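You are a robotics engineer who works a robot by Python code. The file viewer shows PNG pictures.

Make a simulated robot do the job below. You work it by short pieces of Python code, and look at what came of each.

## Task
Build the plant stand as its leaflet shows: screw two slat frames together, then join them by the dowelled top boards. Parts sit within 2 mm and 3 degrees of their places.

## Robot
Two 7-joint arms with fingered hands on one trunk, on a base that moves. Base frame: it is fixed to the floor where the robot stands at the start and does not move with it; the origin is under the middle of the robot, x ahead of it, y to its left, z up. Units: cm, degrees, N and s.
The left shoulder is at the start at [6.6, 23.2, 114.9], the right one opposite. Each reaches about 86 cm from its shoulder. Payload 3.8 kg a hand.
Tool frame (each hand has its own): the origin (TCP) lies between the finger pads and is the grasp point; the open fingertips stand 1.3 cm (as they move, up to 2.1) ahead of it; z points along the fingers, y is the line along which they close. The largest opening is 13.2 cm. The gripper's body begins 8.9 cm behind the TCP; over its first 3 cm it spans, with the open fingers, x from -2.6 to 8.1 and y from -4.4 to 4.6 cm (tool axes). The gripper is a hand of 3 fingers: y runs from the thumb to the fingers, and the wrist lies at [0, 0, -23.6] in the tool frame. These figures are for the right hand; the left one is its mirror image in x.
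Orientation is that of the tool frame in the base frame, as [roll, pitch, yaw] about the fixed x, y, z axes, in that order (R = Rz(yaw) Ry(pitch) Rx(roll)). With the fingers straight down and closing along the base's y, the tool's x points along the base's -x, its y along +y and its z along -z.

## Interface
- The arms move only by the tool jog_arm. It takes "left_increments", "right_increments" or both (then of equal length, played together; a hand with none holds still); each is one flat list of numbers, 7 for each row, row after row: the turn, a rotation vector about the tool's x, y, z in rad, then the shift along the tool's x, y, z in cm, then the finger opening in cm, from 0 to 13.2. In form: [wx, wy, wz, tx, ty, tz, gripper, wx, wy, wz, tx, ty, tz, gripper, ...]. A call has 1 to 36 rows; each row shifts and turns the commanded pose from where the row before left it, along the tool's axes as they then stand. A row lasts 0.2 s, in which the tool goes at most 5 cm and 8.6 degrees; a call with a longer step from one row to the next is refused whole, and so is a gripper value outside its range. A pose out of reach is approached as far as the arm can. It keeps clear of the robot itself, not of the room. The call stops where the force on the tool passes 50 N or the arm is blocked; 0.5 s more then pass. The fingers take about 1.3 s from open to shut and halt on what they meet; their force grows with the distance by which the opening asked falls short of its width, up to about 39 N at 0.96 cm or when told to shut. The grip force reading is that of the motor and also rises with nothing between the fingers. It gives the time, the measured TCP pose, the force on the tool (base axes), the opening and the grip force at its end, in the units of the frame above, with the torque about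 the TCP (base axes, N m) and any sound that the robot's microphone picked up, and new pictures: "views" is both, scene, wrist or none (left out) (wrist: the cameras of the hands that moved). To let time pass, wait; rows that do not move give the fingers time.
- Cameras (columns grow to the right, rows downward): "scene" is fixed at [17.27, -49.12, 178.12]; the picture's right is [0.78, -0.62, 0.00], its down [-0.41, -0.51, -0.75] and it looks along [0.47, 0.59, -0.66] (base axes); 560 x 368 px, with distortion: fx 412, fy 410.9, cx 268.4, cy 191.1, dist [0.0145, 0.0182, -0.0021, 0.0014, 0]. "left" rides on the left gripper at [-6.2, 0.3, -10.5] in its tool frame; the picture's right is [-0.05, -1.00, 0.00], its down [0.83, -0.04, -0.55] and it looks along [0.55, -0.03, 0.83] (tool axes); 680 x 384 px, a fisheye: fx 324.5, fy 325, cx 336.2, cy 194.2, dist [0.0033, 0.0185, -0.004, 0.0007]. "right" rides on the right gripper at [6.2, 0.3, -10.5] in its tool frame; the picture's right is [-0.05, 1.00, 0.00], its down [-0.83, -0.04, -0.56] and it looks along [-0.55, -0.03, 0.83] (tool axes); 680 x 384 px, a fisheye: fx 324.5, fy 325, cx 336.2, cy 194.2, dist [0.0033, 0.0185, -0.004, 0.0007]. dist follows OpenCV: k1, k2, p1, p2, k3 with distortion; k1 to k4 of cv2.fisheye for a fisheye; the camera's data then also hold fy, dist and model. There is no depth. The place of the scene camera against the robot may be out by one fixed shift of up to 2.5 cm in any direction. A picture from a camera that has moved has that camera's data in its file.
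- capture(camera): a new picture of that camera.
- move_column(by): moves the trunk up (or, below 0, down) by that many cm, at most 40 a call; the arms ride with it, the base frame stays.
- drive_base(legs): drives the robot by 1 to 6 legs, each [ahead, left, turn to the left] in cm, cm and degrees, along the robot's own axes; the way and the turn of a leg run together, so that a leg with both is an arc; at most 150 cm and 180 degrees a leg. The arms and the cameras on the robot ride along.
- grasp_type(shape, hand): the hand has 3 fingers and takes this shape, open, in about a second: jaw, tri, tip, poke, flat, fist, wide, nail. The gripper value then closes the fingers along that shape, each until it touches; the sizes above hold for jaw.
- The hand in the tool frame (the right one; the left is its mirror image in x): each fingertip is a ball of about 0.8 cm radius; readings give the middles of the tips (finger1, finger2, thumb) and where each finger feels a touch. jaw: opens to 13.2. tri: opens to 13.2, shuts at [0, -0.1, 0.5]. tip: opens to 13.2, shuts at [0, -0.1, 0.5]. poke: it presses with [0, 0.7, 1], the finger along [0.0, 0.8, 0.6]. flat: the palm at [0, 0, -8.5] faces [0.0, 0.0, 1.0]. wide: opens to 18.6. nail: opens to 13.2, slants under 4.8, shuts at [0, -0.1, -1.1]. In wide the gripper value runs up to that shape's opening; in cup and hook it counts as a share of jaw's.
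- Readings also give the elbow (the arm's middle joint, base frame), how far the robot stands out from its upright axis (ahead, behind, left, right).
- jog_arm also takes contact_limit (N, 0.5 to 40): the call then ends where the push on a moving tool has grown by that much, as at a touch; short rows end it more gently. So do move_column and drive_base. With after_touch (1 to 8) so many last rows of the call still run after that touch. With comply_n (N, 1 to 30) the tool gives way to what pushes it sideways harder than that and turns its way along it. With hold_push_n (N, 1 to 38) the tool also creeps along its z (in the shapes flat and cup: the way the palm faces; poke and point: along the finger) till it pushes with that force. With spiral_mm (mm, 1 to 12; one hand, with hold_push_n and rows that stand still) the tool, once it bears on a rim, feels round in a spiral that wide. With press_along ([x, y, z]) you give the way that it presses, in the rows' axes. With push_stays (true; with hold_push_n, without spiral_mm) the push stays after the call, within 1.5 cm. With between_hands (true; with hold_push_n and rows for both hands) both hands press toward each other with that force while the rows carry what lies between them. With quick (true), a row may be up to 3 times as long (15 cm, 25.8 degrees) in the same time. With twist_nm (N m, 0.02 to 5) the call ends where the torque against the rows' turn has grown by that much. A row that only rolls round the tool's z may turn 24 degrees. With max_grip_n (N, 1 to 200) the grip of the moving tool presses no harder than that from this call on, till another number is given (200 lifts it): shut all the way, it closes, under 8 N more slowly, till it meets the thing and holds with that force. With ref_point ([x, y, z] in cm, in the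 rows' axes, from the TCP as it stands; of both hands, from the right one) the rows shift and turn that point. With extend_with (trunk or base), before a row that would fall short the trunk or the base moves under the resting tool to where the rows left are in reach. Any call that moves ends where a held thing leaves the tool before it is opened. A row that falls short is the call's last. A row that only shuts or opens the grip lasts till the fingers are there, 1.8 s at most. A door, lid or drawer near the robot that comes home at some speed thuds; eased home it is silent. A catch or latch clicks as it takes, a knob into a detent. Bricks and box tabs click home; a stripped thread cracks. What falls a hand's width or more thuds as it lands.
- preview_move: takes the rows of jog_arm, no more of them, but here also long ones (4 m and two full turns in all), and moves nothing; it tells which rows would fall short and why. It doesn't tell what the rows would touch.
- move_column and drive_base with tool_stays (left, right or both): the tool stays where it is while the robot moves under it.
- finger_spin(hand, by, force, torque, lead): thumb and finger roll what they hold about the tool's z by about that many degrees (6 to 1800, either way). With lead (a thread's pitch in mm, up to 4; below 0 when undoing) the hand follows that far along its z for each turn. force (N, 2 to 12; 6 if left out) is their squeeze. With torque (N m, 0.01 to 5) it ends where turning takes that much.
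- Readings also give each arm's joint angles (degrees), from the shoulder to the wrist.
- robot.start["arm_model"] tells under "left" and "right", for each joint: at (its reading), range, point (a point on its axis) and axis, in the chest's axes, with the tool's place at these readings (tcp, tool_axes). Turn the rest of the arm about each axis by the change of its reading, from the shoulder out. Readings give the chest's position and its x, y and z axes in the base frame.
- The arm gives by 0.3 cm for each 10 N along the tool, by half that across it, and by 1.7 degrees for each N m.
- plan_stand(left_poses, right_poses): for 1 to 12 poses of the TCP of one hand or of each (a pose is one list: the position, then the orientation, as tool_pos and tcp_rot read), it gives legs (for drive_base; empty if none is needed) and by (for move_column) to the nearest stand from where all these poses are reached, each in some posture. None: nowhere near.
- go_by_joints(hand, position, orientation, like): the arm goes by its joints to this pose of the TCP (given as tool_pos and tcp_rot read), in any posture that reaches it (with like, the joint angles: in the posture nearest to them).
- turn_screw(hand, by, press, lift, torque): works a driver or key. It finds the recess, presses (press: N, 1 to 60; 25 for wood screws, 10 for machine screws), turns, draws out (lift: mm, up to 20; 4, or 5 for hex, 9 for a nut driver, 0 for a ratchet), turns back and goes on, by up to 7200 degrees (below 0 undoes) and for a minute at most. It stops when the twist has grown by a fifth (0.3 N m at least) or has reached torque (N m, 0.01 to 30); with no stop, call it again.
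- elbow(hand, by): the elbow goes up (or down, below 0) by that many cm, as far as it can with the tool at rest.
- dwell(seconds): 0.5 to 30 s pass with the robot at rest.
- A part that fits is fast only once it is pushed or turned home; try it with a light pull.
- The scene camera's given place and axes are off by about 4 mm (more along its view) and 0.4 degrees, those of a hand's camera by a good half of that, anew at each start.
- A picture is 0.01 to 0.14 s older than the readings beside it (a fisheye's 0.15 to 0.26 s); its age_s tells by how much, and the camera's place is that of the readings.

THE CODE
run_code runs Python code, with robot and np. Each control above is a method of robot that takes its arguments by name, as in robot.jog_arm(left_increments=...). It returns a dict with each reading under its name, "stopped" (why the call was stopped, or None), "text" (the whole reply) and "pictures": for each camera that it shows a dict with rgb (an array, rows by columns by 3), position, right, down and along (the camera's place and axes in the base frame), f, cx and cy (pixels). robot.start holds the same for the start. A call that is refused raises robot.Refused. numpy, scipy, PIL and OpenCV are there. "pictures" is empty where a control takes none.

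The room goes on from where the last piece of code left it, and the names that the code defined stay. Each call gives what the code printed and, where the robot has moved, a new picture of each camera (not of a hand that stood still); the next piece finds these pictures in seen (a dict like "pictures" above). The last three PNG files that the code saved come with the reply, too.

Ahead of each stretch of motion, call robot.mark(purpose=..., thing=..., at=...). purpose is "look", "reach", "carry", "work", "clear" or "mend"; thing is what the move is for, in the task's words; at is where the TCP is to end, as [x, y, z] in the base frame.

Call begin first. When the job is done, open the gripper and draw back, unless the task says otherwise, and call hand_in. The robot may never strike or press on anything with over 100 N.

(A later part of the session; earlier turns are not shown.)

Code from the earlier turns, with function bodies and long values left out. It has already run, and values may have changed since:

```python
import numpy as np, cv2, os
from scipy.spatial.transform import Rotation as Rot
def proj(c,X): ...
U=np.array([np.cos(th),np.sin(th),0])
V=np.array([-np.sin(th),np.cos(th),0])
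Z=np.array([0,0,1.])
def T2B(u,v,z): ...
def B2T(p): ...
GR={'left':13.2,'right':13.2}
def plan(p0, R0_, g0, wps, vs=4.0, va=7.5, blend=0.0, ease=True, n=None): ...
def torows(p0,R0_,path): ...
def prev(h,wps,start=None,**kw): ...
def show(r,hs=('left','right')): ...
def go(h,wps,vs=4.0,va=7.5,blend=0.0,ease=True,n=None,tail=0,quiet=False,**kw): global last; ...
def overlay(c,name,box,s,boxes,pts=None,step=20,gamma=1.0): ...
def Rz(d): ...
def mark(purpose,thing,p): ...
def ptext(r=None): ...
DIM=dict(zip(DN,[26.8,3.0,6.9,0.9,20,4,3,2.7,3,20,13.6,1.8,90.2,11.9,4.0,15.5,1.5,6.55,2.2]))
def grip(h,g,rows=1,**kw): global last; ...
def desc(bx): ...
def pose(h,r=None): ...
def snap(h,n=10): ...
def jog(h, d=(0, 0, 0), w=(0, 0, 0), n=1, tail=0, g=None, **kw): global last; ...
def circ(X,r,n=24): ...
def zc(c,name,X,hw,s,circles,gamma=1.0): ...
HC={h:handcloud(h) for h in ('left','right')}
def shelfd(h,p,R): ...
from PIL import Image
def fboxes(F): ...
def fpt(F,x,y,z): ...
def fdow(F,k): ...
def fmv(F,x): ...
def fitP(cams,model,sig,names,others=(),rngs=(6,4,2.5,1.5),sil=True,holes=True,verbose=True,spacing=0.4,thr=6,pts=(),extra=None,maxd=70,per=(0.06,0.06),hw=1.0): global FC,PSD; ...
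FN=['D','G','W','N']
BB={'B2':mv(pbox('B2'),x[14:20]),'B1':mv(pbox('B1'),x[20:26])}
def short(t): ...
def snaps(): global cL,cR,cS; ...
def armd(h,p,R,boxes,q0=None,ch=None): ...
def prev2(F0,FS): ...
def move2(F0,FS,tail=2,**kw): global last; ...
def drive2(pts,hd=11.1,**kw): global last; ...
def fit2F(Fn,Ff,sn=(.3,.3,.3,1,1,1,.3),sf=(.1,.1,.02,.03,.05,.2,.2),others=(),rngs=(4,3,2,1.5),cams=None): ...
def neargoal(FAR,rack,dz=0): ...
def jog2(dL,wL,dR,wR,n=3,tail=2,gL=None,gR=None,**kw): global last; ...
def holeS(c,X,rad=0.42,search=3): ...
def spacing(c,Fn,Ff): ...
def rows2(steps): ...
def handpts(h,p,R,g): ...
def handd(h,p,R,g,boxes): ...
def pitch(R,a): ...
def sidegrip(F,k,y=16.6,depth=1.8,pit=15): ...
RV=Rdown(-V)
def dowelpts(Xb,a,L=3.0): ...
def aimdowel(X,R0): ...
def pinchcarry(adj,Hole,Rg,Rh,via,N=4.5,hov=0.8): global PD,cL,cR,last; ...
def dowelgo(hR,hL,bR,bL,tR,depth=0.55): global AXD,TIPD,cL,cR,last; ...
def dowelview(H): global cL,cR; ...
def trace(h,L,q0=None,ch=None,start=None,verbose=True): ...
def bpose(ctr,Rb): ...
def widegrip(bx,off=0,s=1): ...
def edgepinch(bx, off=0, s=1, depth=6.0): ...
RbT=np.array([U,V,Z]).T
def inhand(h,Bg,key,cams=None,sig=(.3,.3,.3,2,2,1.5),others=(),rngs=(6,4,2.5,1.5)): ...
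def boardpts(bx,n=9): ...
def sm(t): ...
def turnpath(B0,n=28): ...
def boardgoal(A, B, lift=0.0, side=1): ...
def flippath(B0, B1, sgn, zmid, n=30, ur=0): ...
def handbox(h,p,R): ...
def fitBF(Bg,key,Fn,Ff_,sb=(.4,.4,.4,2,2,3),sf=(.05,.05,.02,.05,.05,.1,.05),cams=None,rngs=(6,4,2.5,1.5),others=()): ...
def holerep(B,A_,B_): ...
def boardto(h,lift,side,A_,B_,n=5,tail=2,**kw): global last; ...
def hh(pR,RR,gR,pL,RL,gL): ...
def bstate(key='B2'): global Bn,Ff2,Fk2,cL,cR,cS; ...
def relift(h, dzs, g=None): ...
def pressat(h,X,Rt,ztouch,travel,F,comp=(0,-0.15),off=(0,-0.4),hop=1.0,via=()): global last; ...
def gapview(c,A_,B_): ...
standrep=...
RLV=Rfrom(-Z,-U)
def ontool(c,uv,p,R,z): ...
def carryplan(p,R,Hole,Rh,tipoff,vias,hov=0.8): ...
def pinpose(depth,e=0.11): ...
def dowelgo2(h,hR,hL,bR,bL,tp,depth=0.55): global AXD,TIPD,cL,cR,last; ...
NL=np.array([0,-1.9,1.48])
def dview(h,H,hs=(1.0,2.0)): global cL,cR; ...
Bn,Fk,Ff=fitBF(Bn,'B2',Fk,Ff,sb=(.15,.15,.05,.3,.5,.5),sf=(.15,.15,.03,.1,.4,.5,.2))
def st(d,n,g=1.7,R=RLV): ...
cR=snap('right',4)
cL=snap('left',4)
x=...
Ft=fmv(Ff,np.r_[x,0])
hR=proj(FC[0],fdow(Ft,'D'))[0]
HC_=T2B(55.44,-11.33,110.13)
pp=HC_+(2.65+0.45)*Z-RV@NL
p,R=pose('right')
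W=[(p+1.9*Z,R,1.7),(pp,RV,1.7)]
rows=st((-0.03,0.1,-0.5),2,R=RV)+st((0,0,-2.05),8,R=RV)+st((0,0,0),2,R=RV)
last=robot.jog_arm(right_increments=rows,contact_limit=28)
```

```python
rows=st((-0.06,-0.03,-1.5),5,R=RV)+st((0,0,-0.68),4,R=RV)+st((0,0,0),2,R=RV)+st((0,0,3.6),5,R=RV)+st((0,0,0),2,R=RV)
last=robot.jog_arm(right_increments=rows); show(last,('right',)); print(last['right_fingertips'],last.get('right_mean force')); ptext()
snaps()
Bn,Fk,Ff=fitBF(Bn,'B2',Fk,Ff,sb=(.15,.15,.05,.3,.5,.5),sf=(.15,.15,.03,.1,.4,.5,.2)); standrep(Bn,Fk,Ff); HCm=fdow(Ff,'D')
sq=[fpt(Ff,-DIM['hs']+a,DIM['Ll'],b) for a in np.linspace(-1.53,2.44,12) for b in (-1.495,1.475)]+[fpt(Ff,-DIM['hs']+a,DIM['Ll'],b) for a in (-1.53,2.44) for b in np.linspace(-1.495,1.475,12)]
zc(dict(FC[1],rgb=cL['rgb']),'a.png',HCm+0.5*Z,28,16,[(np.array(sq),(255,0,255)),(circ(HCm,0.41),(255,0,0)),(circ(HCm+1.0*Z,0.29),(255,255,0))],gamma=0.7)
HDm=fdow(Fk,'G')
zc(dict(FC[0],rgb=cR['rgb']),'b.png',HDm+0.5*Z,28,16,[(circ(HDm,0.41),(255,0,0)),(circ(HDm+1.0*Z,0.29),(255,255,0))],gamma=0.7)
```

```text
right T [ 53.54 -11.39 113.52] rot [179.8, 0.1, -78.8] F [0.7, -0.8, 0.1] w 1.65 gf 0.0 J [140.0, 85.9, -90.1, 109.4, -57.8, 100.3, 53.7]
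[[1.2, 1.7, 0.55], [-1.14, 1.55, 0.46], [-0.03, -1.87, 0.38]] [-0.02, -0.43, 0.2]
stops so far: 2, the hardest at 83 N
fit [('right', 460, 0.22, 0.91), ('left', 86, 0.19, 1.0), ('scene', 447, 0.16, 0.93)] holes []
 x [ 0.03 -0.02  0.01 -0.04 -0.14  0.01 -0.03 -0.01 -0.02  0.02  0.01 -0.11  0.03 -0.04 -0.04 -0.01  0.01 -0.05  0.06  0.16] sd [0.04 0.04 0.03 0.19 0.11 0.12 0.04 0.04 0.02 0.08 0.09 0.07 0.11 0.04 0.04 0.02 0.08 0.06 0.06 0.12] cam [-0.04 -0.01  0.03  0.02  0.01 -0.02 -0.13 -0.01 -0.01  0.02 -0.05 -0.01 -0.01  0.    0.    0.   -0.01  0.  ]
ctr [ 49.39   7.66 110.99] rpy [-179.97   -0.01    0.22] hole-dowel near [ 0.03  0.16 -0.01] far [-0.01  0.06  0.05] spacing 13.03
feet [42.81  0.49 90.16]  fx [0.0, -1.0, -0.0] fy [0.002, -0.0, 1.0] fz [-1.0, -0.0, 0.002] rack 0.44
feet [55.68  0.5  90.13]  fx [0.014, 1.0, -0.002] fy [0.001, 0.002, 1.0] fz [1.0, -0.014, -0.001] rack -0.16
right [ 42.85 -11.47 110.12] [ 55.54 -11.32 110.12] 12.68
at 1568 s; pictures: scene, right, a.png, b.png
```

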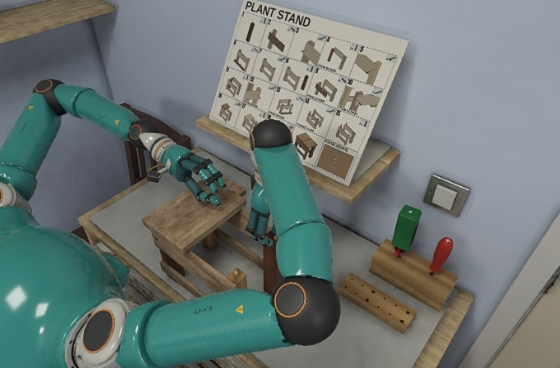

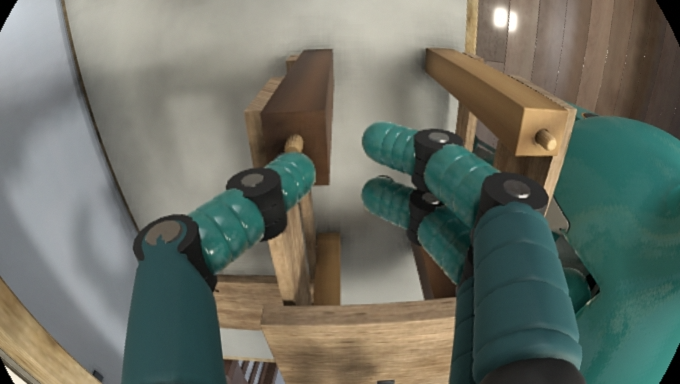

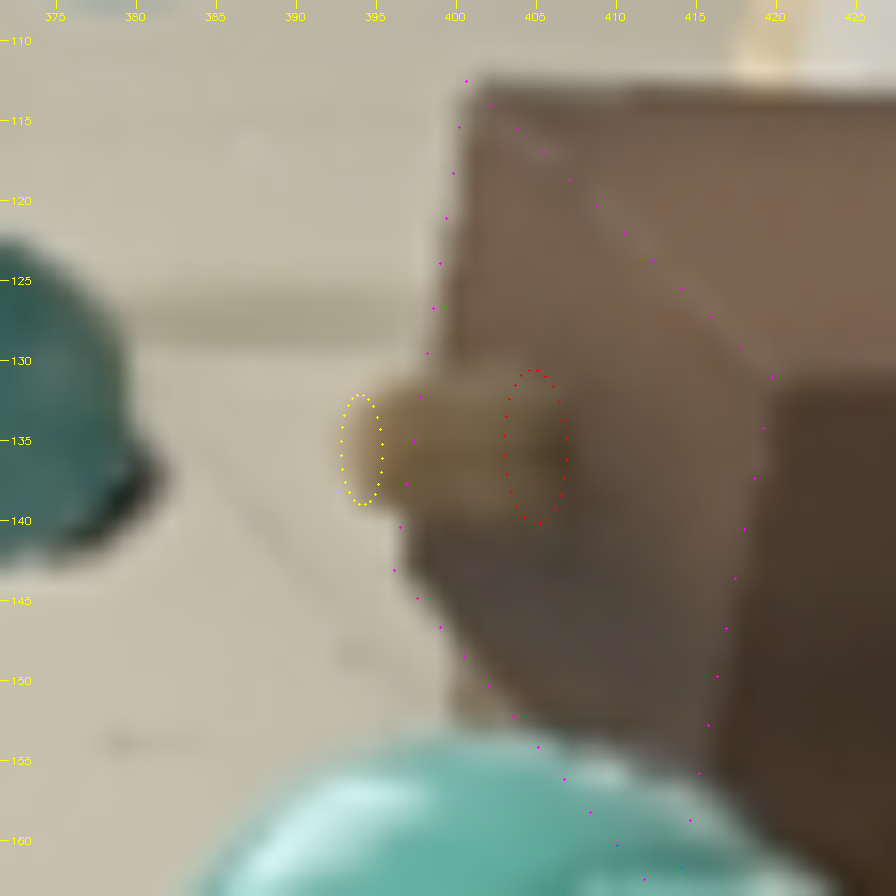

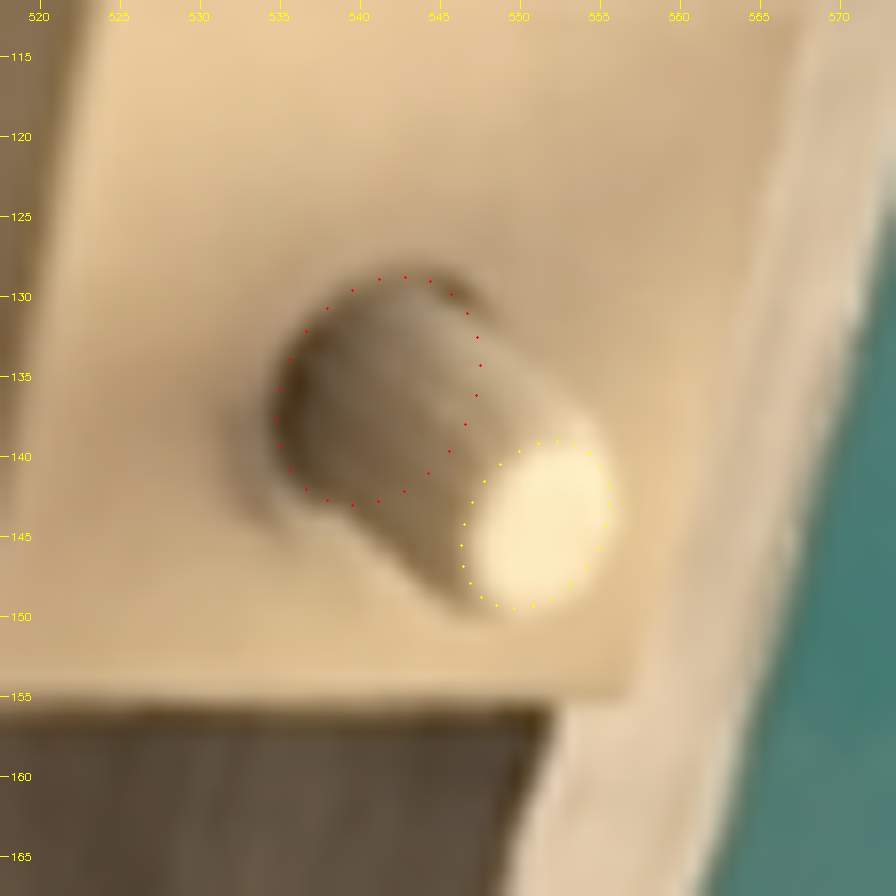

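```python
B1=BB['B1']; B2=Bn; print(desc(B1), HC['left'].min(0),HC['left'].max(0))
pg1,Rg1=widegrip(B1,-0.8,1); pg1[2]=91.35
for d in [(0,0,0),(0,0,1),(0,0,2),(-3,1,2),(-6,2,3),(-8,0,2),(-8,0,8),(-10,3,10)]:
    print(d,round(shelfd('left',pg1+T2B(*d),Rg1),1),end='; ')
SH=[(T2B(77.1,0,120.35),RbT,np.array([21.8,44.6,1.7]))]
print(); print(armd('left',pg1,Rg1,SH))
OB=fboxes(Fk)+fboxes(Ff)+[B2]+[(X+0.5*Z,RbT,np.array([.8,.8,1.0])) for X in (fdow(Fk,'G'),fdow(Ff,'D'))]
pL,RL=pose('left')
WL=[(T2B(52,16,121),Rot.from_matrix([RL,RL,Rg1]).mean().as_matrix(),4),(T2B(56,29,110),Rg1,8),(pg1+T2B(-8,1.5,7),Rg1,13.2)]
print([handd('left',*q,OB) for q in plan(pL,RL,3,WL,blend=0.8)],min(shelfd('left',*q[:2]) for q in plan(pL,RL,3,WL,blend=0.8)),short(prev('left',WL+[(pg1,Rg1,13)])))
trace('left',[w[:2] for w in WL]+[(pg1,Rg1)])
pr=fpt(Ff,-DIM['hs']+0.55,14.3,0.44); Rr=Rz(-0.8)@RV; print(B2T(pr),handd('right',pr,Rr,6.2,OB))
```

```text
ctr [68.37 26.4  91.08] rpy [ 0.01 -0.01 -0.39] [ -8.1   -4.6  -27.34] [ 4.45  4.6  -9.  ]
(0, 0, 0) 2.4; (0, 0, 1) 1.7; (0, 0, 2) 1.3; (-3, 1, 2) 2.2; (-6, 2, 3) 4.1; (-8, 0, 2) 4.5; (-8, 0, 8) 4.2; (-10, 3, 10) 7.5; 
q [ 120.   51. -101.   86.  109.  -72.  145.] elbow [ 49.  48. 123.] forearm axis 6.1 hand 2.4
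[1.6, 2.09, 3.1, 5.05, 5.43, 5.21, 5.01, 4.88, 4.82, 4.83, 4.88, 4.97, 5.09, 5.23, 5.38, 5.54, 5.7, 5.87, 6.05, 6.24, 6.42, 6.52, 6.5, 6.49, 6.48, 6.51, 6.56, 6.66, 6.5, 5.3, 4.67, 3.93, 3.52] 4.854819784173595 2,3,4|J1, 7|13.6/140.0
  l [ 52.  16. 121.] q [108.  87. -68. 124. -10.  31. 118.] err 0.0 elbow [ 36.  64. 123.]
  l [ 56.  29. 110.] q [139.  68. -92. 106. 122. -90. 154.] err 10.3 elbow [ 41.  55. 132.]
  l [59.6 27.9 98.4] q [ 130.   63. -100.  107.  112.  -76.  154.] err 0.0 elbow [ 45.  53. 128.]
  l [67.6 26.4 91.4] q [ 119.   51. -100.   86.  108.  -73.  145.] err 0.0 elbow [ 49.  48. 123.]
[ 55.98 -10.77 104.45] 1.16
at 1568 s; pictures: scene
```

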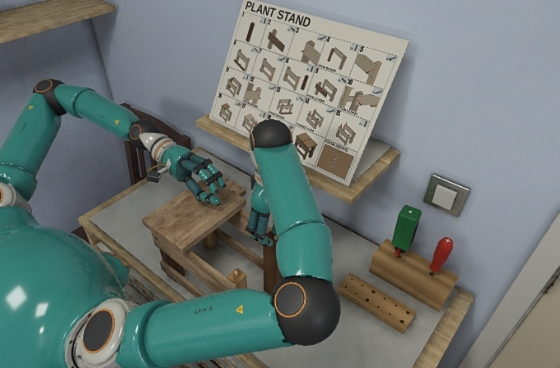

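```python
WL=[(T2B(52,12,120),Rot.from_matrix([RL,RLV]).mean().as_matrix(),4),(T2B(55,25,116),RLV,7),(T2B(57,29,106),Rz(-50)@RLV,10),(pg1+T2B(-8,1.5,7),Rg1,13.2)]
PLx=plan(pL,RL,3,WL,blend=0.8); print([handd('left',*q,OB) for q in PLx],min(shelfd('left',*q[:2]) for q in PLx),short(prev('left',WL+[(pg1,Rg1,13)])))
trace('left',[w[:2] for w in WL]+[(pg1,Rg1)])
pR,RR=pose('right')
WR=[(pR+T2B(1.2,0.3,0.4),RR,5.5),(np.r_[pr[:2],112.5],Rr,6.2),(pr,Rr,5.6)]
PRx=plan(pR,RR,1.7,WR,vs=2.0,blend=0.3); print(len(PLx),len(PRx),[handd('right',*q,OB) for q in PRx])
```

```text
[1.59, 2.09, 2.76, 3.5, 4.29, 4.62, 4.87, 5.11, 4.99, 4.72, 4.98, 5.7, 6.31, 6.72, 7.71, 8.86, 9.9, 9.72, 9.43, 9.0, 8.43, 7.96, 7.37, 6.48, 5.84, 5.42, 4.5, 3.84, 3.52] 4.978127199942874 ok
  l [ 52.  12. 120.] q [130.  60. -74.  94. -32.  75. 105.] err 0.0 elbow [ 45.  51. 129.]
  l [ 55.  25. 116.] q [141.  62. -84.  98. -55.  98.  69.] err 0.0 elbow [ 42.  51. 134.]
  l [ 57.  29. 106.] q [130.  68. -87. 108. -64.  89.  16.] err 0.0 elbow [ 43.  55. 129.]
  l [59.6 27.9 98.4] q [121.  63. -89. 107. -72.  82. -23.] err 0.0 elbow [ 45.  54. 125.]
  l [67.6 26.4 91.4] q [114.  51. -92.  86. -77.  78. -34.] err 0.0 elbow [ 49.  49. 121.]
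29 9 [1.24, 1.83, 2.52, 1.5, 1.08, 1.01, 0.95, 0.89, 0.86]
at 1568 s; pictures: scene
```

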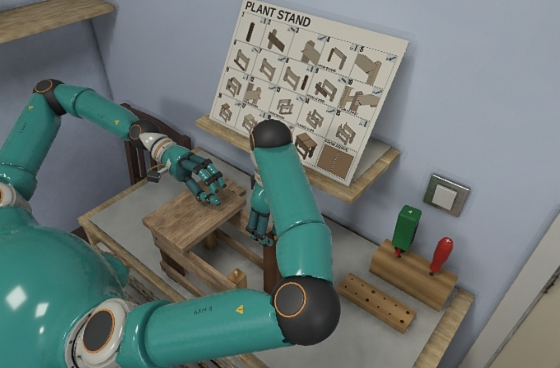

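```python
PRx=plan(pR,RR,1.7,WR,n=13,blend=0.3); PRx+=[PRx[-1]]*(len(PLx)+2-len(PRx)); PLx+=[PLx[-1]]*2
mark('reach','slat frame',pr)
last=robot.jog_arm(left_increments=torows(pL,RL,PLx),right_increments=torows(pR,RR,PRx)); GR['left']=13.2; GR['right']=5.6; show(last); ptext()
grip('right',2.5,max_grip_n=20)
snaps()
Bn,Fk,Ff=fitBF(Bn,'B2',Fk,Ff,sb=(.15,.15,.05,.3,.5,.5),sf=(.15,.15,.03,.1,.4,.5,.3),others=[B1]); standrep(Bn,Fk,Ff)
```

```text
left T [59.33 28.02 98.37] rot [179.9, -0.4, -169.1] F [0.7, -0.2, -0.3] w 13.22 gf 0.1 J [107.2, 61.2, -71.0, 106.3, -79.2, 92.8, -20.7]
right T [ 56.01 -11.01 104.49] rot [-179.6, 0.1, -79.6] F [-0.6, -0.5, 0.2] w 5.72 gf 0.0 J [130.3, 84.2, -94.9, 113.9, -66.3, 87.2, 54.8]
stops so far: 2, the hardest at 83 N
right grip 3.51 19.9 F [0.5, 0.5, -1.4] tips [[1.23, 2.57, 0.51], [-1.27, 2.53, 0.53], [-0.04, -2.49, 0.44]] 
right_touch: [[1.24, 1.97, 0.47], [-1.21, 2.03, 0.5], [-0.03, -1.85, 0.42]]
stops so far: 2, the hardest at 83 N
fit [('right', 279, 0.21, 0.94), ('left', 142, 0.3, 0.85), ('scene', 474, 0.18, 0.93)] holes []
 x [-0.02  0.11  0.   -0.03 -0.45  0.64  0.04 -0.04  0.01 -0.08 -0.05  0.28  0.1  -0.11  0.26  0.03  0.12 -0.15 -0.53 -0.03] sd [0.05 0.06 0.05 0.21 0.27 0.26 0.04 0.04 0.02 0.08 0.1  0.07 0.1  0.03 0.04 0.02 0.07 0.06 0.05 0.12] cam [-0.1  -0.   -0.02  0.01  0.06  0.06 -0.06 -0.05  0.07  0.05  0.    0.    0.    0.04 -0.01 -0.02  0.01 -0.  ]
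ctr [ 49.37   7.77 110.99] rpy [180.    -0.46   0.86] hole-dowel near [-0.    0.24 -0.05] far [-0.01  0.03  0.04] spacing 13.00
feet [42.85  0.45 90.17]  fx [0.005, -1.0, 0.001] fy [0.001, 0.001, 1.0] fz [-1.0, -0.005, 0.001] rack 0.55
feet [55.56  0.76 90.16]  fx [0.023, 1.0, 0.0] fy [-0.001, -0.0, 1.0] fz [1.0, -0.023, 0.001] rack -0.18
right [ 42.94 -11.52 110.15] [ 55.26 -11.11 110.12] 12.33
at 1585 s; pictures: scene, right, left
```

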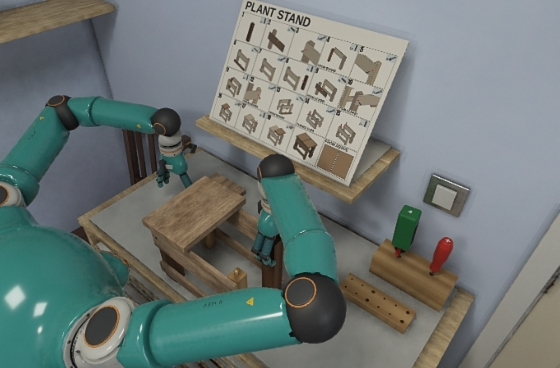

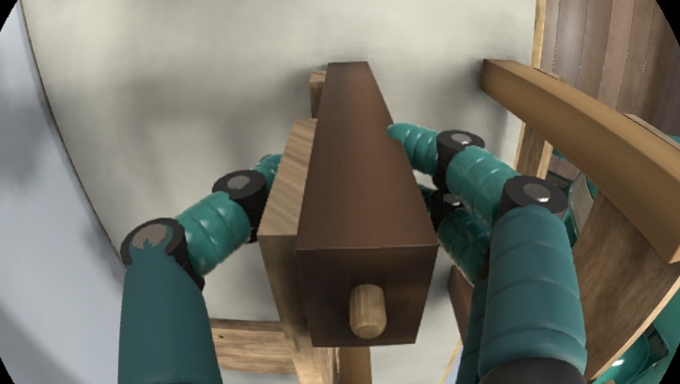

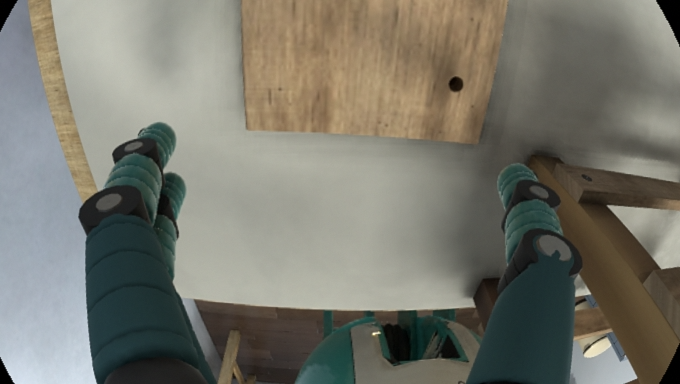

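```python
mark('carry','slat frame',pose('right')[0]+0.6*U)
jog('right',(0.62,0,0.03),w=(0,-0.15,1.4),n=5,tail=2); print(last['right_wrist_torque'])
cR=snap('right',3); cL=snap('left',3); cS=snap('scene',3)
def yawF(F,k,deg):
    c=fdow(F,k); Q=Rz(deg); return (c+Q@(F[0]-c),Q@F[1],F[2])
Bn,Fk,Ff=fitBF(Bn,'B2',Fk,yawF(Ff,'G',1.4),sb=(.15,.15,.05,.3,.5,.5),sf=(.15,.15,.03,.1,.4,.5,.2),others=[B1]); standrep(Bn,Fk,Ff)
overlay(dict(FC[0],rgb=cR['rgb']),'a.png',(220,20,680,384),2,[Bn]+fboxes(Fk)+fboxes(Ff))
```

```text
right T [ 56.56 -10.74 104.51] rot [-179.7, -0.2, -78.1] F [-2.1, 0.4, 2.7] w 3.34 gf 20.1 J [130.0, 83.4, -94.7, 112.6, -66.4, 87.6, 52.9]
[0.01, 0.1, -0.01]
fit [('right', 276, 0.21, 0.96), ('left', 137, 0.18, 0.98), ('scene', 470, 0.16, 0.94)] holes []
 x [ 0.01  0.06  0.    0.04 -0.26  0.1   0.07  0.06  0.02 -0.06 -0.06  0.17 -0.   -0.05  0.12  0.01 -0.01  0.07 -0.12  0.06] sd [0.05 0.06 0.05 0.21 0.25 0.24 0.04 0.04 0.02 0.08 0.1  0.07 0.09 0.03 0.04 0.02 0.06 0.05 0.05 0.1 ] cam [-0.04 -0.06  0.02  0.05  0.03 -0.01 -0.01 -0.05 -0.03  0.   -0.02 -0.02 -0.01  0.03 -0.   -0.02 -0.01 -0.  ]
ctr [ 49.37   7.83 111.  ] rpy [-179.97   -0.72    0.96] hole-dowel near [-0.01  0.21 -0.08] far [-0.02 -0.04  0.07] spacing 12.99
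feet [42.92  0.51 90.19]  fx [0.008, -1.0, 0.002] fy [0.0, 0.002, 1.0] fz [-1.0, -0.008, 0.0] rack 0.54
feet [55.8   0.87 90.17]  fx [0.001, 1.0, 0.0] fy [0.0, -0.0, 1.0] fz [1.0, -0.001, -0.0] rack -0.12
right [ 43.02 -11.44 110.18] [ 55.79 -10.97 110.13] 12.78
at 1591 s; pictures: scene, right, a.png
```

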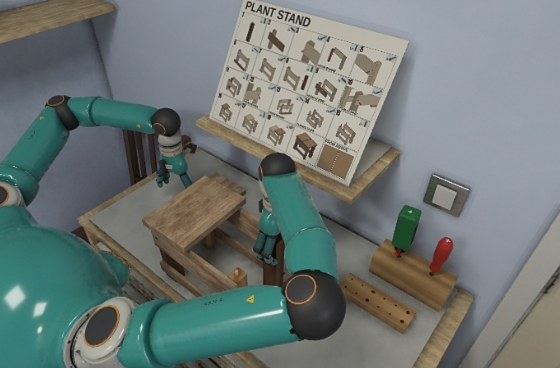

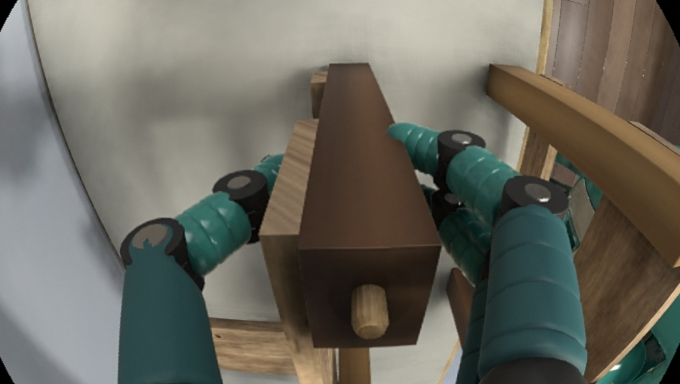

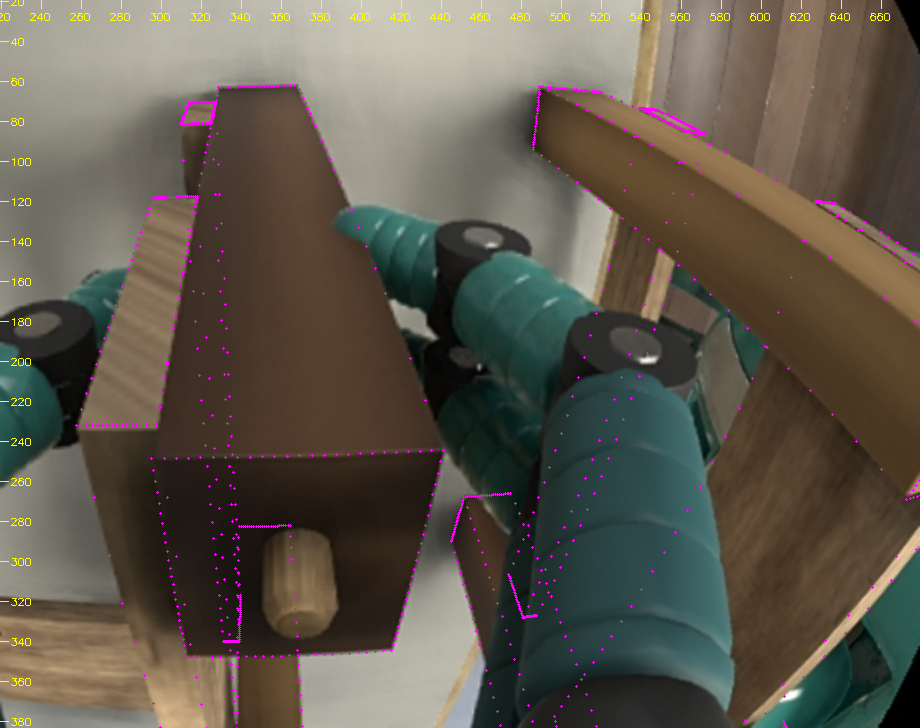

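```python
jog('right',(0.25,-0.17,0.08),w=(0,0,0.5),n=4,tail=2); print(last['right_wrist_torque'],last.get('right_mean force'))
cR=snap('right',3); cL=snap('left',3); cS=snap('scene',3)
Bn,Fk,Ff=fitBF(Bn,'B2',Fk,yawF(Ff,'G',0.5),sb=(.15,.15,.05,.1,.1,1),sf=(.15,.2,.03,.1,.4,.5,.2),others=[B1]); standrep(Bn,Fk,Ff)
```

```text
right T [ 56.81 -10.89 104.59] rot [-179.8, -0.2, -77.7] F [-1.3, 2.9, -0.6] w 3.33 gf 19.7 J [129.8, 83.2, -94.6, 112.0, -66.5, 87.7, 51.9]
[-0.02, 0.04, -0.02] [-1.64, 2.56, -0.3]
fit [('right', 277, 0.19, 0.95), ('left', 140, 0.19, 1.0), ('scene', 468, 0.18, 0.95)] holes []
 x [ 0.01 -0.01 -0.01  0.    0.01 -0.58  0.   -0.02  0.01 -0.05 -0.05 -0.14 -0.04  0.07 -0.08  0.02 -0.   -0.    0.11  0.  ] sd [0.05 0.06 0.05 0.09 0.09 0.22 0.04 0.04 0.02 0.07 0.1  0.07 0.09 0.03 0.04 0.02 0.06 0.05 0.05 0.1 ] cam [-0.08 -0.05  0.05  0.03 -0.01 -0.02 -0.03 -0.03 -0.02 -0.01 -0.04  0.   -0.02  0.03 -0.01 -0.02 -0.02 -0.  ]
ctr [ 49.38   7.82 110.99] rpy [-179.97   -0.71    0.38] hole-dowel near [ 0.03  0.25 -0.09] far [-0.   -0.04  0.04] spacing 13.02
feet [42.93  0.49 90.21]  fx [0.006, -1.0, 0.003] fy [-0.001, 0.003, 1.0] fz [-1.0, -0.006, -0.001] rack 0.50
feet [55.97  0.79 90.19]  fx [-0.01, 1.0, 0.0] fy [-0.0, -0.0, 1.0] fz [1.0, 0.01, 0.0] rack -0.12
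right [ 42.98 -11.42 110.2 ] [ 56.08 -11.05 110.15] 13.11
at 1596 s; pictures: scene, right
```

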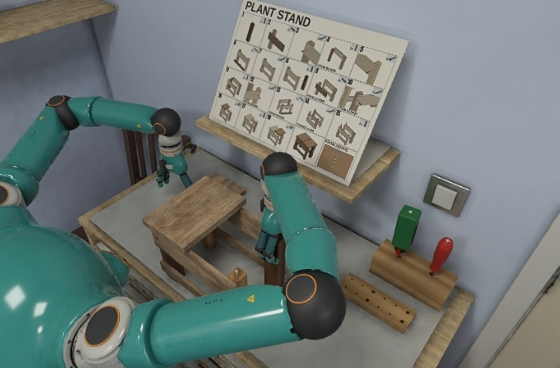

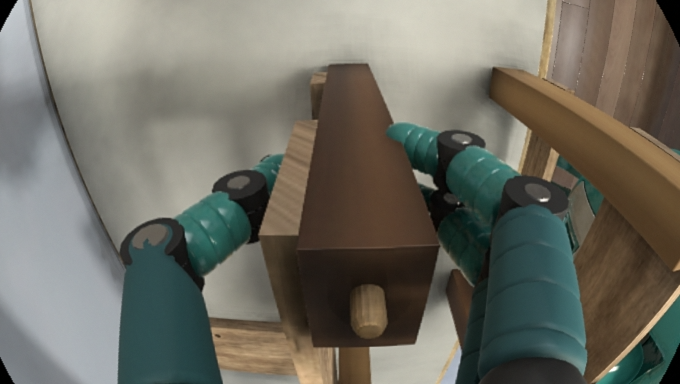

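```python
jog('right',(-0.13,-0.27,0.0),w=(0,0,-0.2),n=4,tail=1); print(last['right_wrist_torque'])
cR=snap('right',3); cS=snap('scene',3)
Bn,Fk,Ff=fitBF(Bn,'B2',Fk,Ff,sb=(.15,.15,.05,.1,.1,1),sf=(.15,.2,.03,.1,.4,.5,.2),others=[B1]); standrep(Bn,Fk,Ff)
```

```text
right T [ 56.8  -11.14 104.64] rot [-179.7, -0.2, -77.9] F [0.1, 3.2, 0.0] w 3.32 gf 20.3 J [129.8, 83.6, -94.6, 112.1, -66.4, 87.9, 52.0]
[0.01, 0.03, 0.03]
fit [('right', 273, 0.18, 0.94), ('left', 139, 0.22, 0.97), ('scene', 477, 0.19, 0.92)] holes []
 x [ 0.05 -0.04 -0.01  0.01  0.03 -0.45  0.02 -0.01  0.01  0.   -0.01 -0.07 -0.11 -0.   -0.1  -0.   -0.   -0.12 -0.18 -0.03] sd [0.05 0.06 0.05 0.09 0.09 0.22 0.04 0.04 0.02 0.08 0.1  0.07 0.09 0.03 0.04 0.02 0.06 0.05 0.05 0.1 ] cam [-0.04 -0.02  0.02  0.03  0.04 -0.08  0.05 -0.05 -0.06  0.01 -0.04  0.05 -0.03  0.01 -0.01 -0.01 -0.03 -0.  ]
ctr [ 49.43   7.77 110.98] rpy [-179.96   -0.68   -0.07] hole-dowel near [ 0.08  0.23 -0.11] far [ 0.09 -0.02  0.04] spacing 12.97
feet [42.95  0.48 90.22]  fx [0.005, -1.0, 0.003] fy [-0.001, 0.003, 1.0] fz [-1.0, -0.005, -0.001] rack 0.40
feet [55.97  0.69 90.19]  fx [-0.007, 1.0, 0.0] fy [-0.002, -0.0, 1.0] fz [1.0, 0.007, 0.002] rack -0.15
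right [ 42.99 -11.4  110.22] [ 56.   -11.16 110.15] 13.02
at 1600 s; pictures: scene
```

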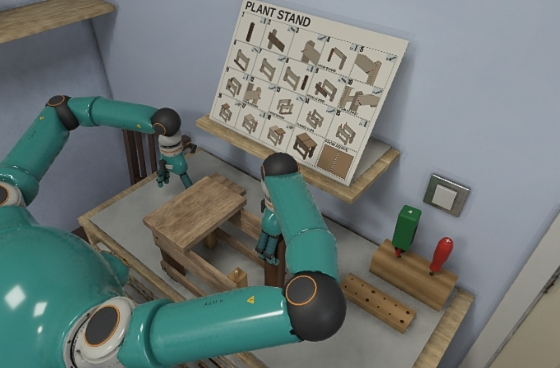

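```python
p,R=pose('right')
mark('clear','slat frame',p+10*Z)
p1=p
P=[(p+0.04*V-0.04*V,R,2.9)]+[(p1,R,g) for g in (3.25,3.6,4.0,4.6,5.4,6.0)]
P+=plan(p1,R,6.0,[(p1+8.5*Z,R,6.5),(T2B(49.5,-14,122),RV,13.2)],blend=0.7); P+=[P[-1]]*2
rows=torows(p-0.05*V,R,P)
last=robot.jog_arm(right_increments=rows); GR['right']=13.2; show(last,('right',))
snaps()
Bn,Fk,Ff=fitBF(Bn,'B2',Fk,Ff,sb=(.2,.2,.1,.5,.5,1),sf=(.2,.2,.05,.15,.4,.5,.6),others=[B1]); standrep(Bn,Fk,Ff)
Bn,Fk,Ff=fitBF(Bn,'B2',Fk,Ff,sb=(.2,.2,.1,.5,.5,1),sf=(.2,.2,.05,.15,.4,.5,.6),others=[B1],rngs=(2,1.5)); standrep(Bn,Fk,Ff)
overlay(dict(FC[2],rgb=cS['rgb']),'a.png',(130,165,310,345),6,[Bn]+fboxes(Fk)+fboxes(Ff))
```

```text
right T [ 49.45 -14.16 121.97] rot [-180.0, 0.1, -79.1] F [-0.1, 1.4, 0.0] w 13.06 gf 0.0 J [147.3, 88.9, -85.2, 104.0, -51.9, 113.8, 53.3]
fit [('right', 753, 0.19, 0.95), ('left', 139, 0.17, 1.0), ('scene', 423, 0.18, 0.93)] holes []
 x [ 0.02 -0.02  0.   -0.05  0.41  0.35  0.01 -0.07  0.02 -0.06 -0.02 -0.14  0.09  0.   -0.13  0.01  0.05  0.06 -0.21  0.24] sd [0.04 0.04 0.04 0.12 0.15 0.14 0.04 0.04 0.03 0.1  0.07 0.06 0.14 0.04 0.04 0.03 0.1  0.07 0.06 0.16] cam [-0.02 -0.02 -0.01  0.02  0.02 -0.01 -0.03 -0.06 -0.04 -0.   -0.01 -0.   -0.02  0.02 -0.   -0.01 -0.01 -0.  ]
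ctr [ 49.45   7.75 110.98] rpy [179.99  -0.26   0.28] hole-dowel near [ 0.03  0.25 -0.07] far [ 0.01  0.07 -0.04] spacing 13.01
feet [42.96  0.41 90.24]  fx [0.002, -1.0, 0.004] fy [-0.001, 0.004, 1.0] fz [-1.0, -0.002, -0.001] rack 0.49
feet [55.97  0.56 90.21]  fx [-0.003, 1.0, 0.001] fy [-0.001, -0.001, 1.0] fz [1.0, 0.003, 0.001] rack 0.09
right [ 42.96 -11.48 110.25] [ 55.98 -11.23 110.16] 13.03
fit [('right', 753, 0.19, 0.95), ('left', 139, 0.17, 1.0), ('scene', 423, 0.18, 0.93)] holes []
 x [ 0.   -0.01  0.01 -0.01  0.06  0.03 -0.   -0.01  0.01 -0.03  0.   -0.    0.02 -0.   -0.01  0.01  0.03  0.01 -0.01  0.06] sd [0.04 0.04 0.04 0.12 0.15 0.14 0.04 0.04 0.03 0.1  0.07 0.06 0.15 0.04 0.04 0.03 0.1  0.07 0.06 0.16] cam [-0.02 -0.02 -0.02  0.02  0.01 -0.   -0.02 -0.05 -0.05 -0.   -0.   -0.   -0.02  0.02 -0.   -0.01 -0.01 -0.  ]
ctr [ 49.46   7.75 110.99] rpy [179.98  -0.21   0.31] hole-dowel near [ 0.03  0.25 -0.06] far [ 0.01  0.06 -0.05] spacing 13.01
feet [42.96  0.4  90.25]  fx [0.002, -1.0, 0.004] fy [-0.001, 0.004, 1.0] fz [-1.0, -0.002, -0.001] rack 0.51
feet [55.97  0.55 90.21]  fx [-0.003, 1.0, 0.002] fy [-0.001, -0.002, 1.0] fz [1.0, 0.003, 0.001] rack 0.15
right [ 42.96 -11.49 110.27] [ 55.98 -11.23 110.16] 13.03
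at 1606 s; pictures: scene, right, a.png
```

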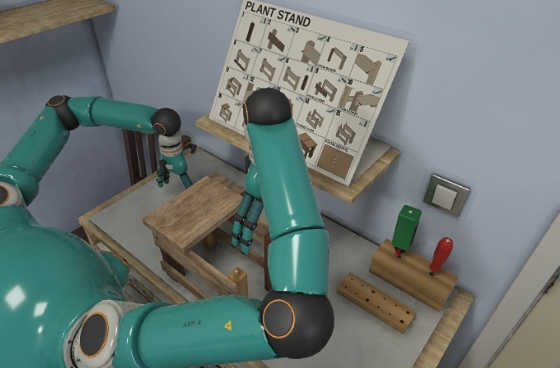

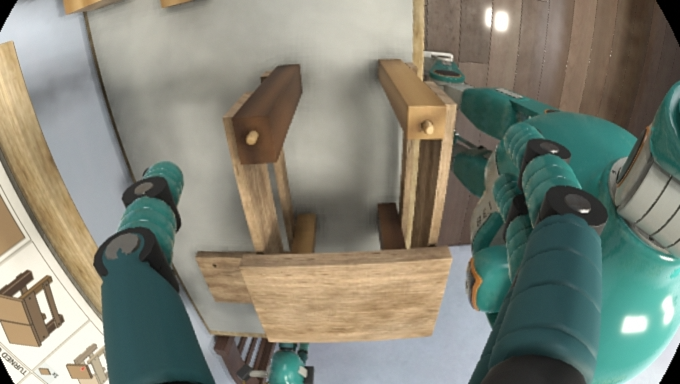

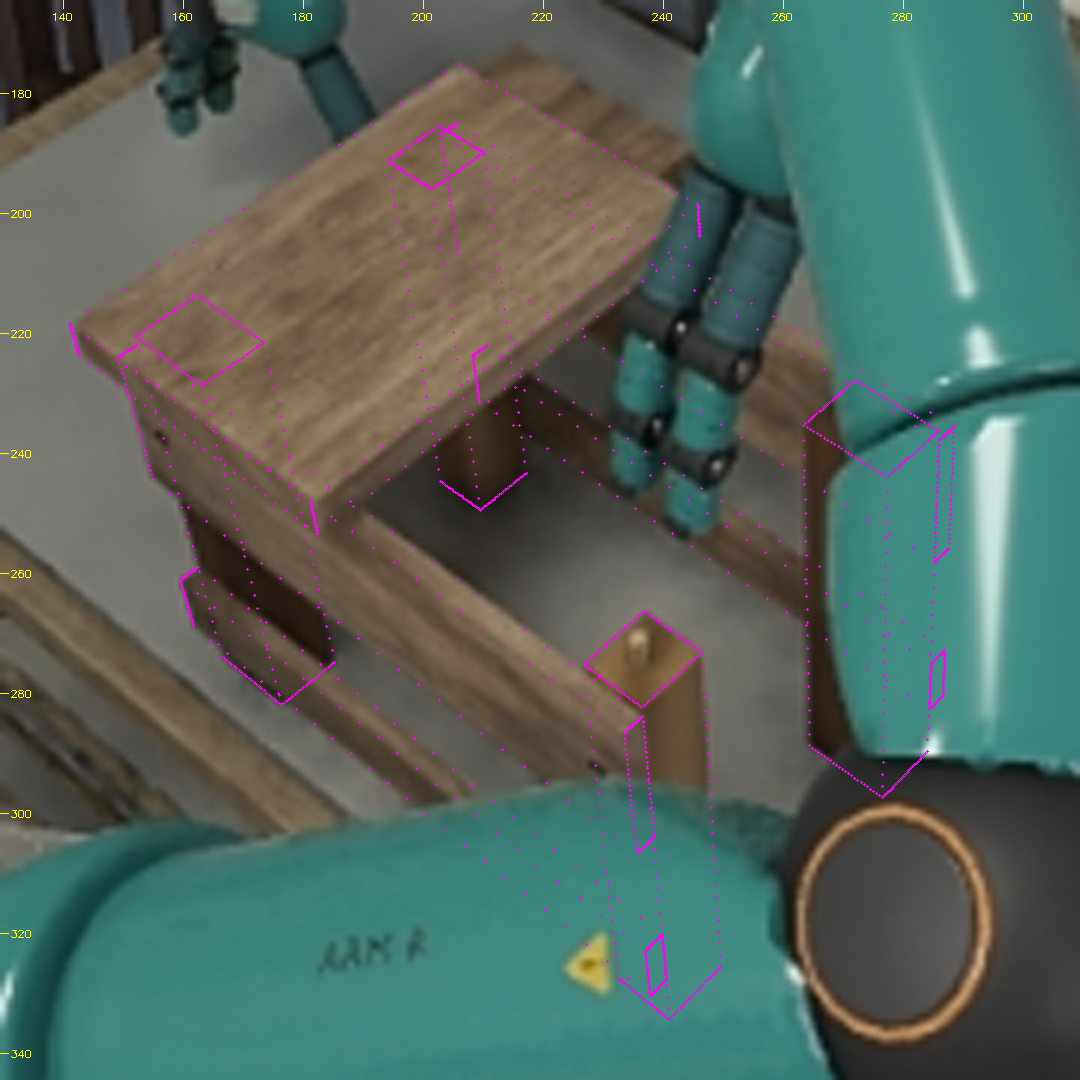

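```python
c=dict(FC[0],rgb=cR['rgb'])
cor=[Bn[0]+Bn[1]@np.array([s*Bn[2][0]/2,Bn[2][1]/2,z*Bn[2][2]/2]) for s in (-1,1) for z in (1,-1)]
ims=[]
for X,cs in ((fdow(Ff,'D'),None),(fdow(Fk,'G'),None),((cor[2]+cor[3])/2,cor[2:]),((cor[0]+cor[1])/2,cor[:2])):
    if cs is None: zc(c,'a.png',X+0.5*Z,20,12,[(circ(X,0.41),(255,0,0)),(circ(X+1.0*Z,0.29),(255,255,0))],gamma=0.8)
    else: zc(c,'a.png',X,20,12,[(np.array([a-np.sign((a-Bn[0])@Bn[1][:,0])*t*Bn[1][:,0] for a in cs for t in np.linspace(0,3,13)]),(255,0,255))],gamma=0.8)
    ims.append(np.array(Image.open('a.png')))
Image.fromarray(np.vstack([np.hstack(ims[:2]),np.hstack(ims[2:])])).save('a.png')
for X in (fdow(Ff,'D'),fdow(Fk,'G')): print((X-Bn[0])@Bn[1][:,1]-Bn[2][1]/2)
```

```text
12.213711905603631
12.400243909496854
at 1606 s; pictures: a.png
```

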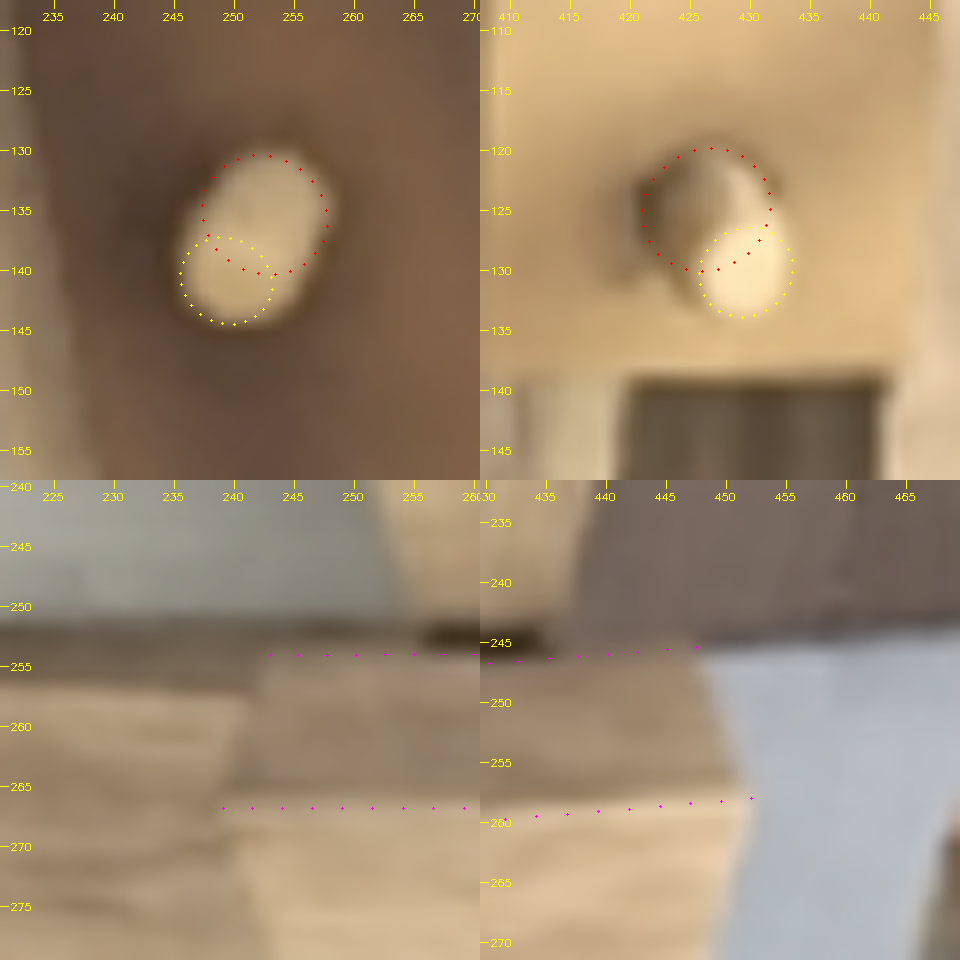

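```python
OB=fboxes(Fk)+fboxes(Ff)+[Bn]+[(X+0.5*Z,RbT,np.array([.8,.8,1.0])) for X in (fdow(Fk,'G'),fdow(Ff,'D'))]
face=fpt(Fk,DIM['hs']+DIM['ho'],DIM['Ll']-1.2,0.2); print(B2T(face))
pt=face-RV@np.array([-2.0,1.2,0.45]); print(B2T(pt))
W=[(pt+T2B(0,-1.5,5),RV,1.0),(pt+T2B(0,-0.7,0),RV,0.8)]
P=plan(*pose('right'),13.2,W,blend=0.5); print([handd('right',*q,OB) for q in P],short(prev('right',W)))
mark('work','slat frame',pt)
go('right',W,blend=0.5,tail=2)
def meas(sf=(.1,.15,.02,.08,.2,.3,.3),n=4):
    global cR,cL,cS,Bn,Fk,Ff
    cR=snap('right',n); cS=snap('scene',n)
    Bn,Fk,Ff=fitBF(Bn,'B2',Fk,Ff,sb=(.15,.15,.03,.2,.1,1),sf=sf,others=[B1]); standrep(Bn,Fk,Ff)
meas()
rows=st((0,0.5,0),2,0.8,RV)+st((0,0.45,0),5,0.8,RV)+st((0,0,0),4,0.8,RV)
last=robot.jog_arm(right_increments=rows); show(last,('right',)); print(last.get('right_mean force')); ptext()
meas()
```

```text
[ 42.76 -13.01 109.07]
[ 43.96 -15.01 109.52]
[8.8, 7.73, 6.44, 5.26, 4.26, 3.03, 1.02, 0.62] ok
right T [ 43.9  -15.56 109.67] rot [-180.0, 0.2, -79.1] F [0.2, 0.2, -1.6] w 1.11 gf 2.0 J [137.1, 104.6, -86.3, 131.0, -56.6, 99.5, 56.9]
  err [0.02 0.13 0.01] 0.19 t 1608.6
fit [('right', 408, 0.18, 0.95), ('left', 140, 0.18, 0.99), ('scene', 422, 0.18, 0.91)] holes []
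 x [ 0.02 -0.02  0.02 -0.05 -0.01 -0.24 -0.01  0.    0.01  0.   -0.03  0.04  0.31 -0.01  0.   -0.01  0.03 -0.01 -0.08  0.08] sd [0.05 0.05 0.03 0.17 0.09 0.27 0.03 0.04 0.02 0.07 0.06 0.05 0.14 0.03 0.04 0.02 0.06 0.09 0.06 0.11] cam [-0.02 -0.04  0.03  0.03  0.01  0.01 -0.03 -0.06 -0.05 -0.    0.01  0.01 -0.01  0.02 -0.01 -0.01 -0.01 -0.  ]
ctr [ 49.47   7.73 111.01] rpy [179.93  -0.21   0.07] hole-dowel near [ 0.1   0.36 -0.06] far [ 0.04 -0.   -0.04] spacing 13.05
feet [42.95  0.4  90.25]  fx [0.003, -1.0, 0.004] fy [-0.002, 0.004, 1.0] fz [-1.0, -0.003, -0.002] rack 0.82
feet [55.96  0.55 90.21]  fx [-0.001, 1.0, 0.002] fy [-0.001, -0.002, 1.0] fz [1.0, 0.001, 0.001] rack 0.23
right [ 42.95 -11.59 110.27] [ 55.96 -11.21 110.15] 13.02
right T [ 44.15 -14.75 109.65] rot [-180.0, 0.2, -79.1] F [-0.3, -0.9, -0.6] w 0.77 gf 0.0 J [137.0, 103.2, -86.0, 131.1, -56.3, 98.8, 58.4]
[0.18, -0.8, -0.08]
right_touch: [-, [-1.97, 1.76, -0.02], -]
stops so far: 2, the hardest at 83 N
fit [('right', 447, 0.17, 0.95), ('left', 140, 0.18, 0.99), ('scene', 417, 0.17, 0.92)] holes []
 x [ 0.01  0.02  0.02 -0.07 -0.   -0.09  0.    0.01  0.01 -0.02  0.04 -0.06  0.12 -0.   -0.01 -0.01  0.03  0.02 -0.01  0.  ] sd [0.04 0.05 0.02 0.15 0.09 0.23 0.03 0.04 0.02 0.07 0.06 0.05 0.14 0.03 0.04 0.02 0.06 0.08 0.05 0.11] cam [ 0.01 -0.08  0.05  0.05  0.02 -0.06 -0.02 -0.06 -0.06 -0.02  0.    0.01 -0.01  0.01 -0.01 -0.01 -0.01 -0.  ]
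ctr [ 49.48   7.74 111.02] rpy [179.86  -0.21  -0.02] hole-dowel near [ 0.09  0.41 -0.06] far [ 0.05  0.02 -0.03] spacing 13.03
feet [42.95  0.41 90.27]  fx [0.002, -1.0, 0.005] fy [-0.001, 0.005, 1.0] fz [-1.0, -0.002, -0.001] rack 0.94
feet [55.96  0.54 90.2 ]  fx [-0.001, 1.0, 0.003] fy [-0.001, -0.003, 1.0] fz [1.0, 0.001, 0.001] rack 0.23
right [ 42.95 -11.62 110.29] [ 55.95 -11.23 110.13] 13.01
at 1611 s; pictures: scene, right
```

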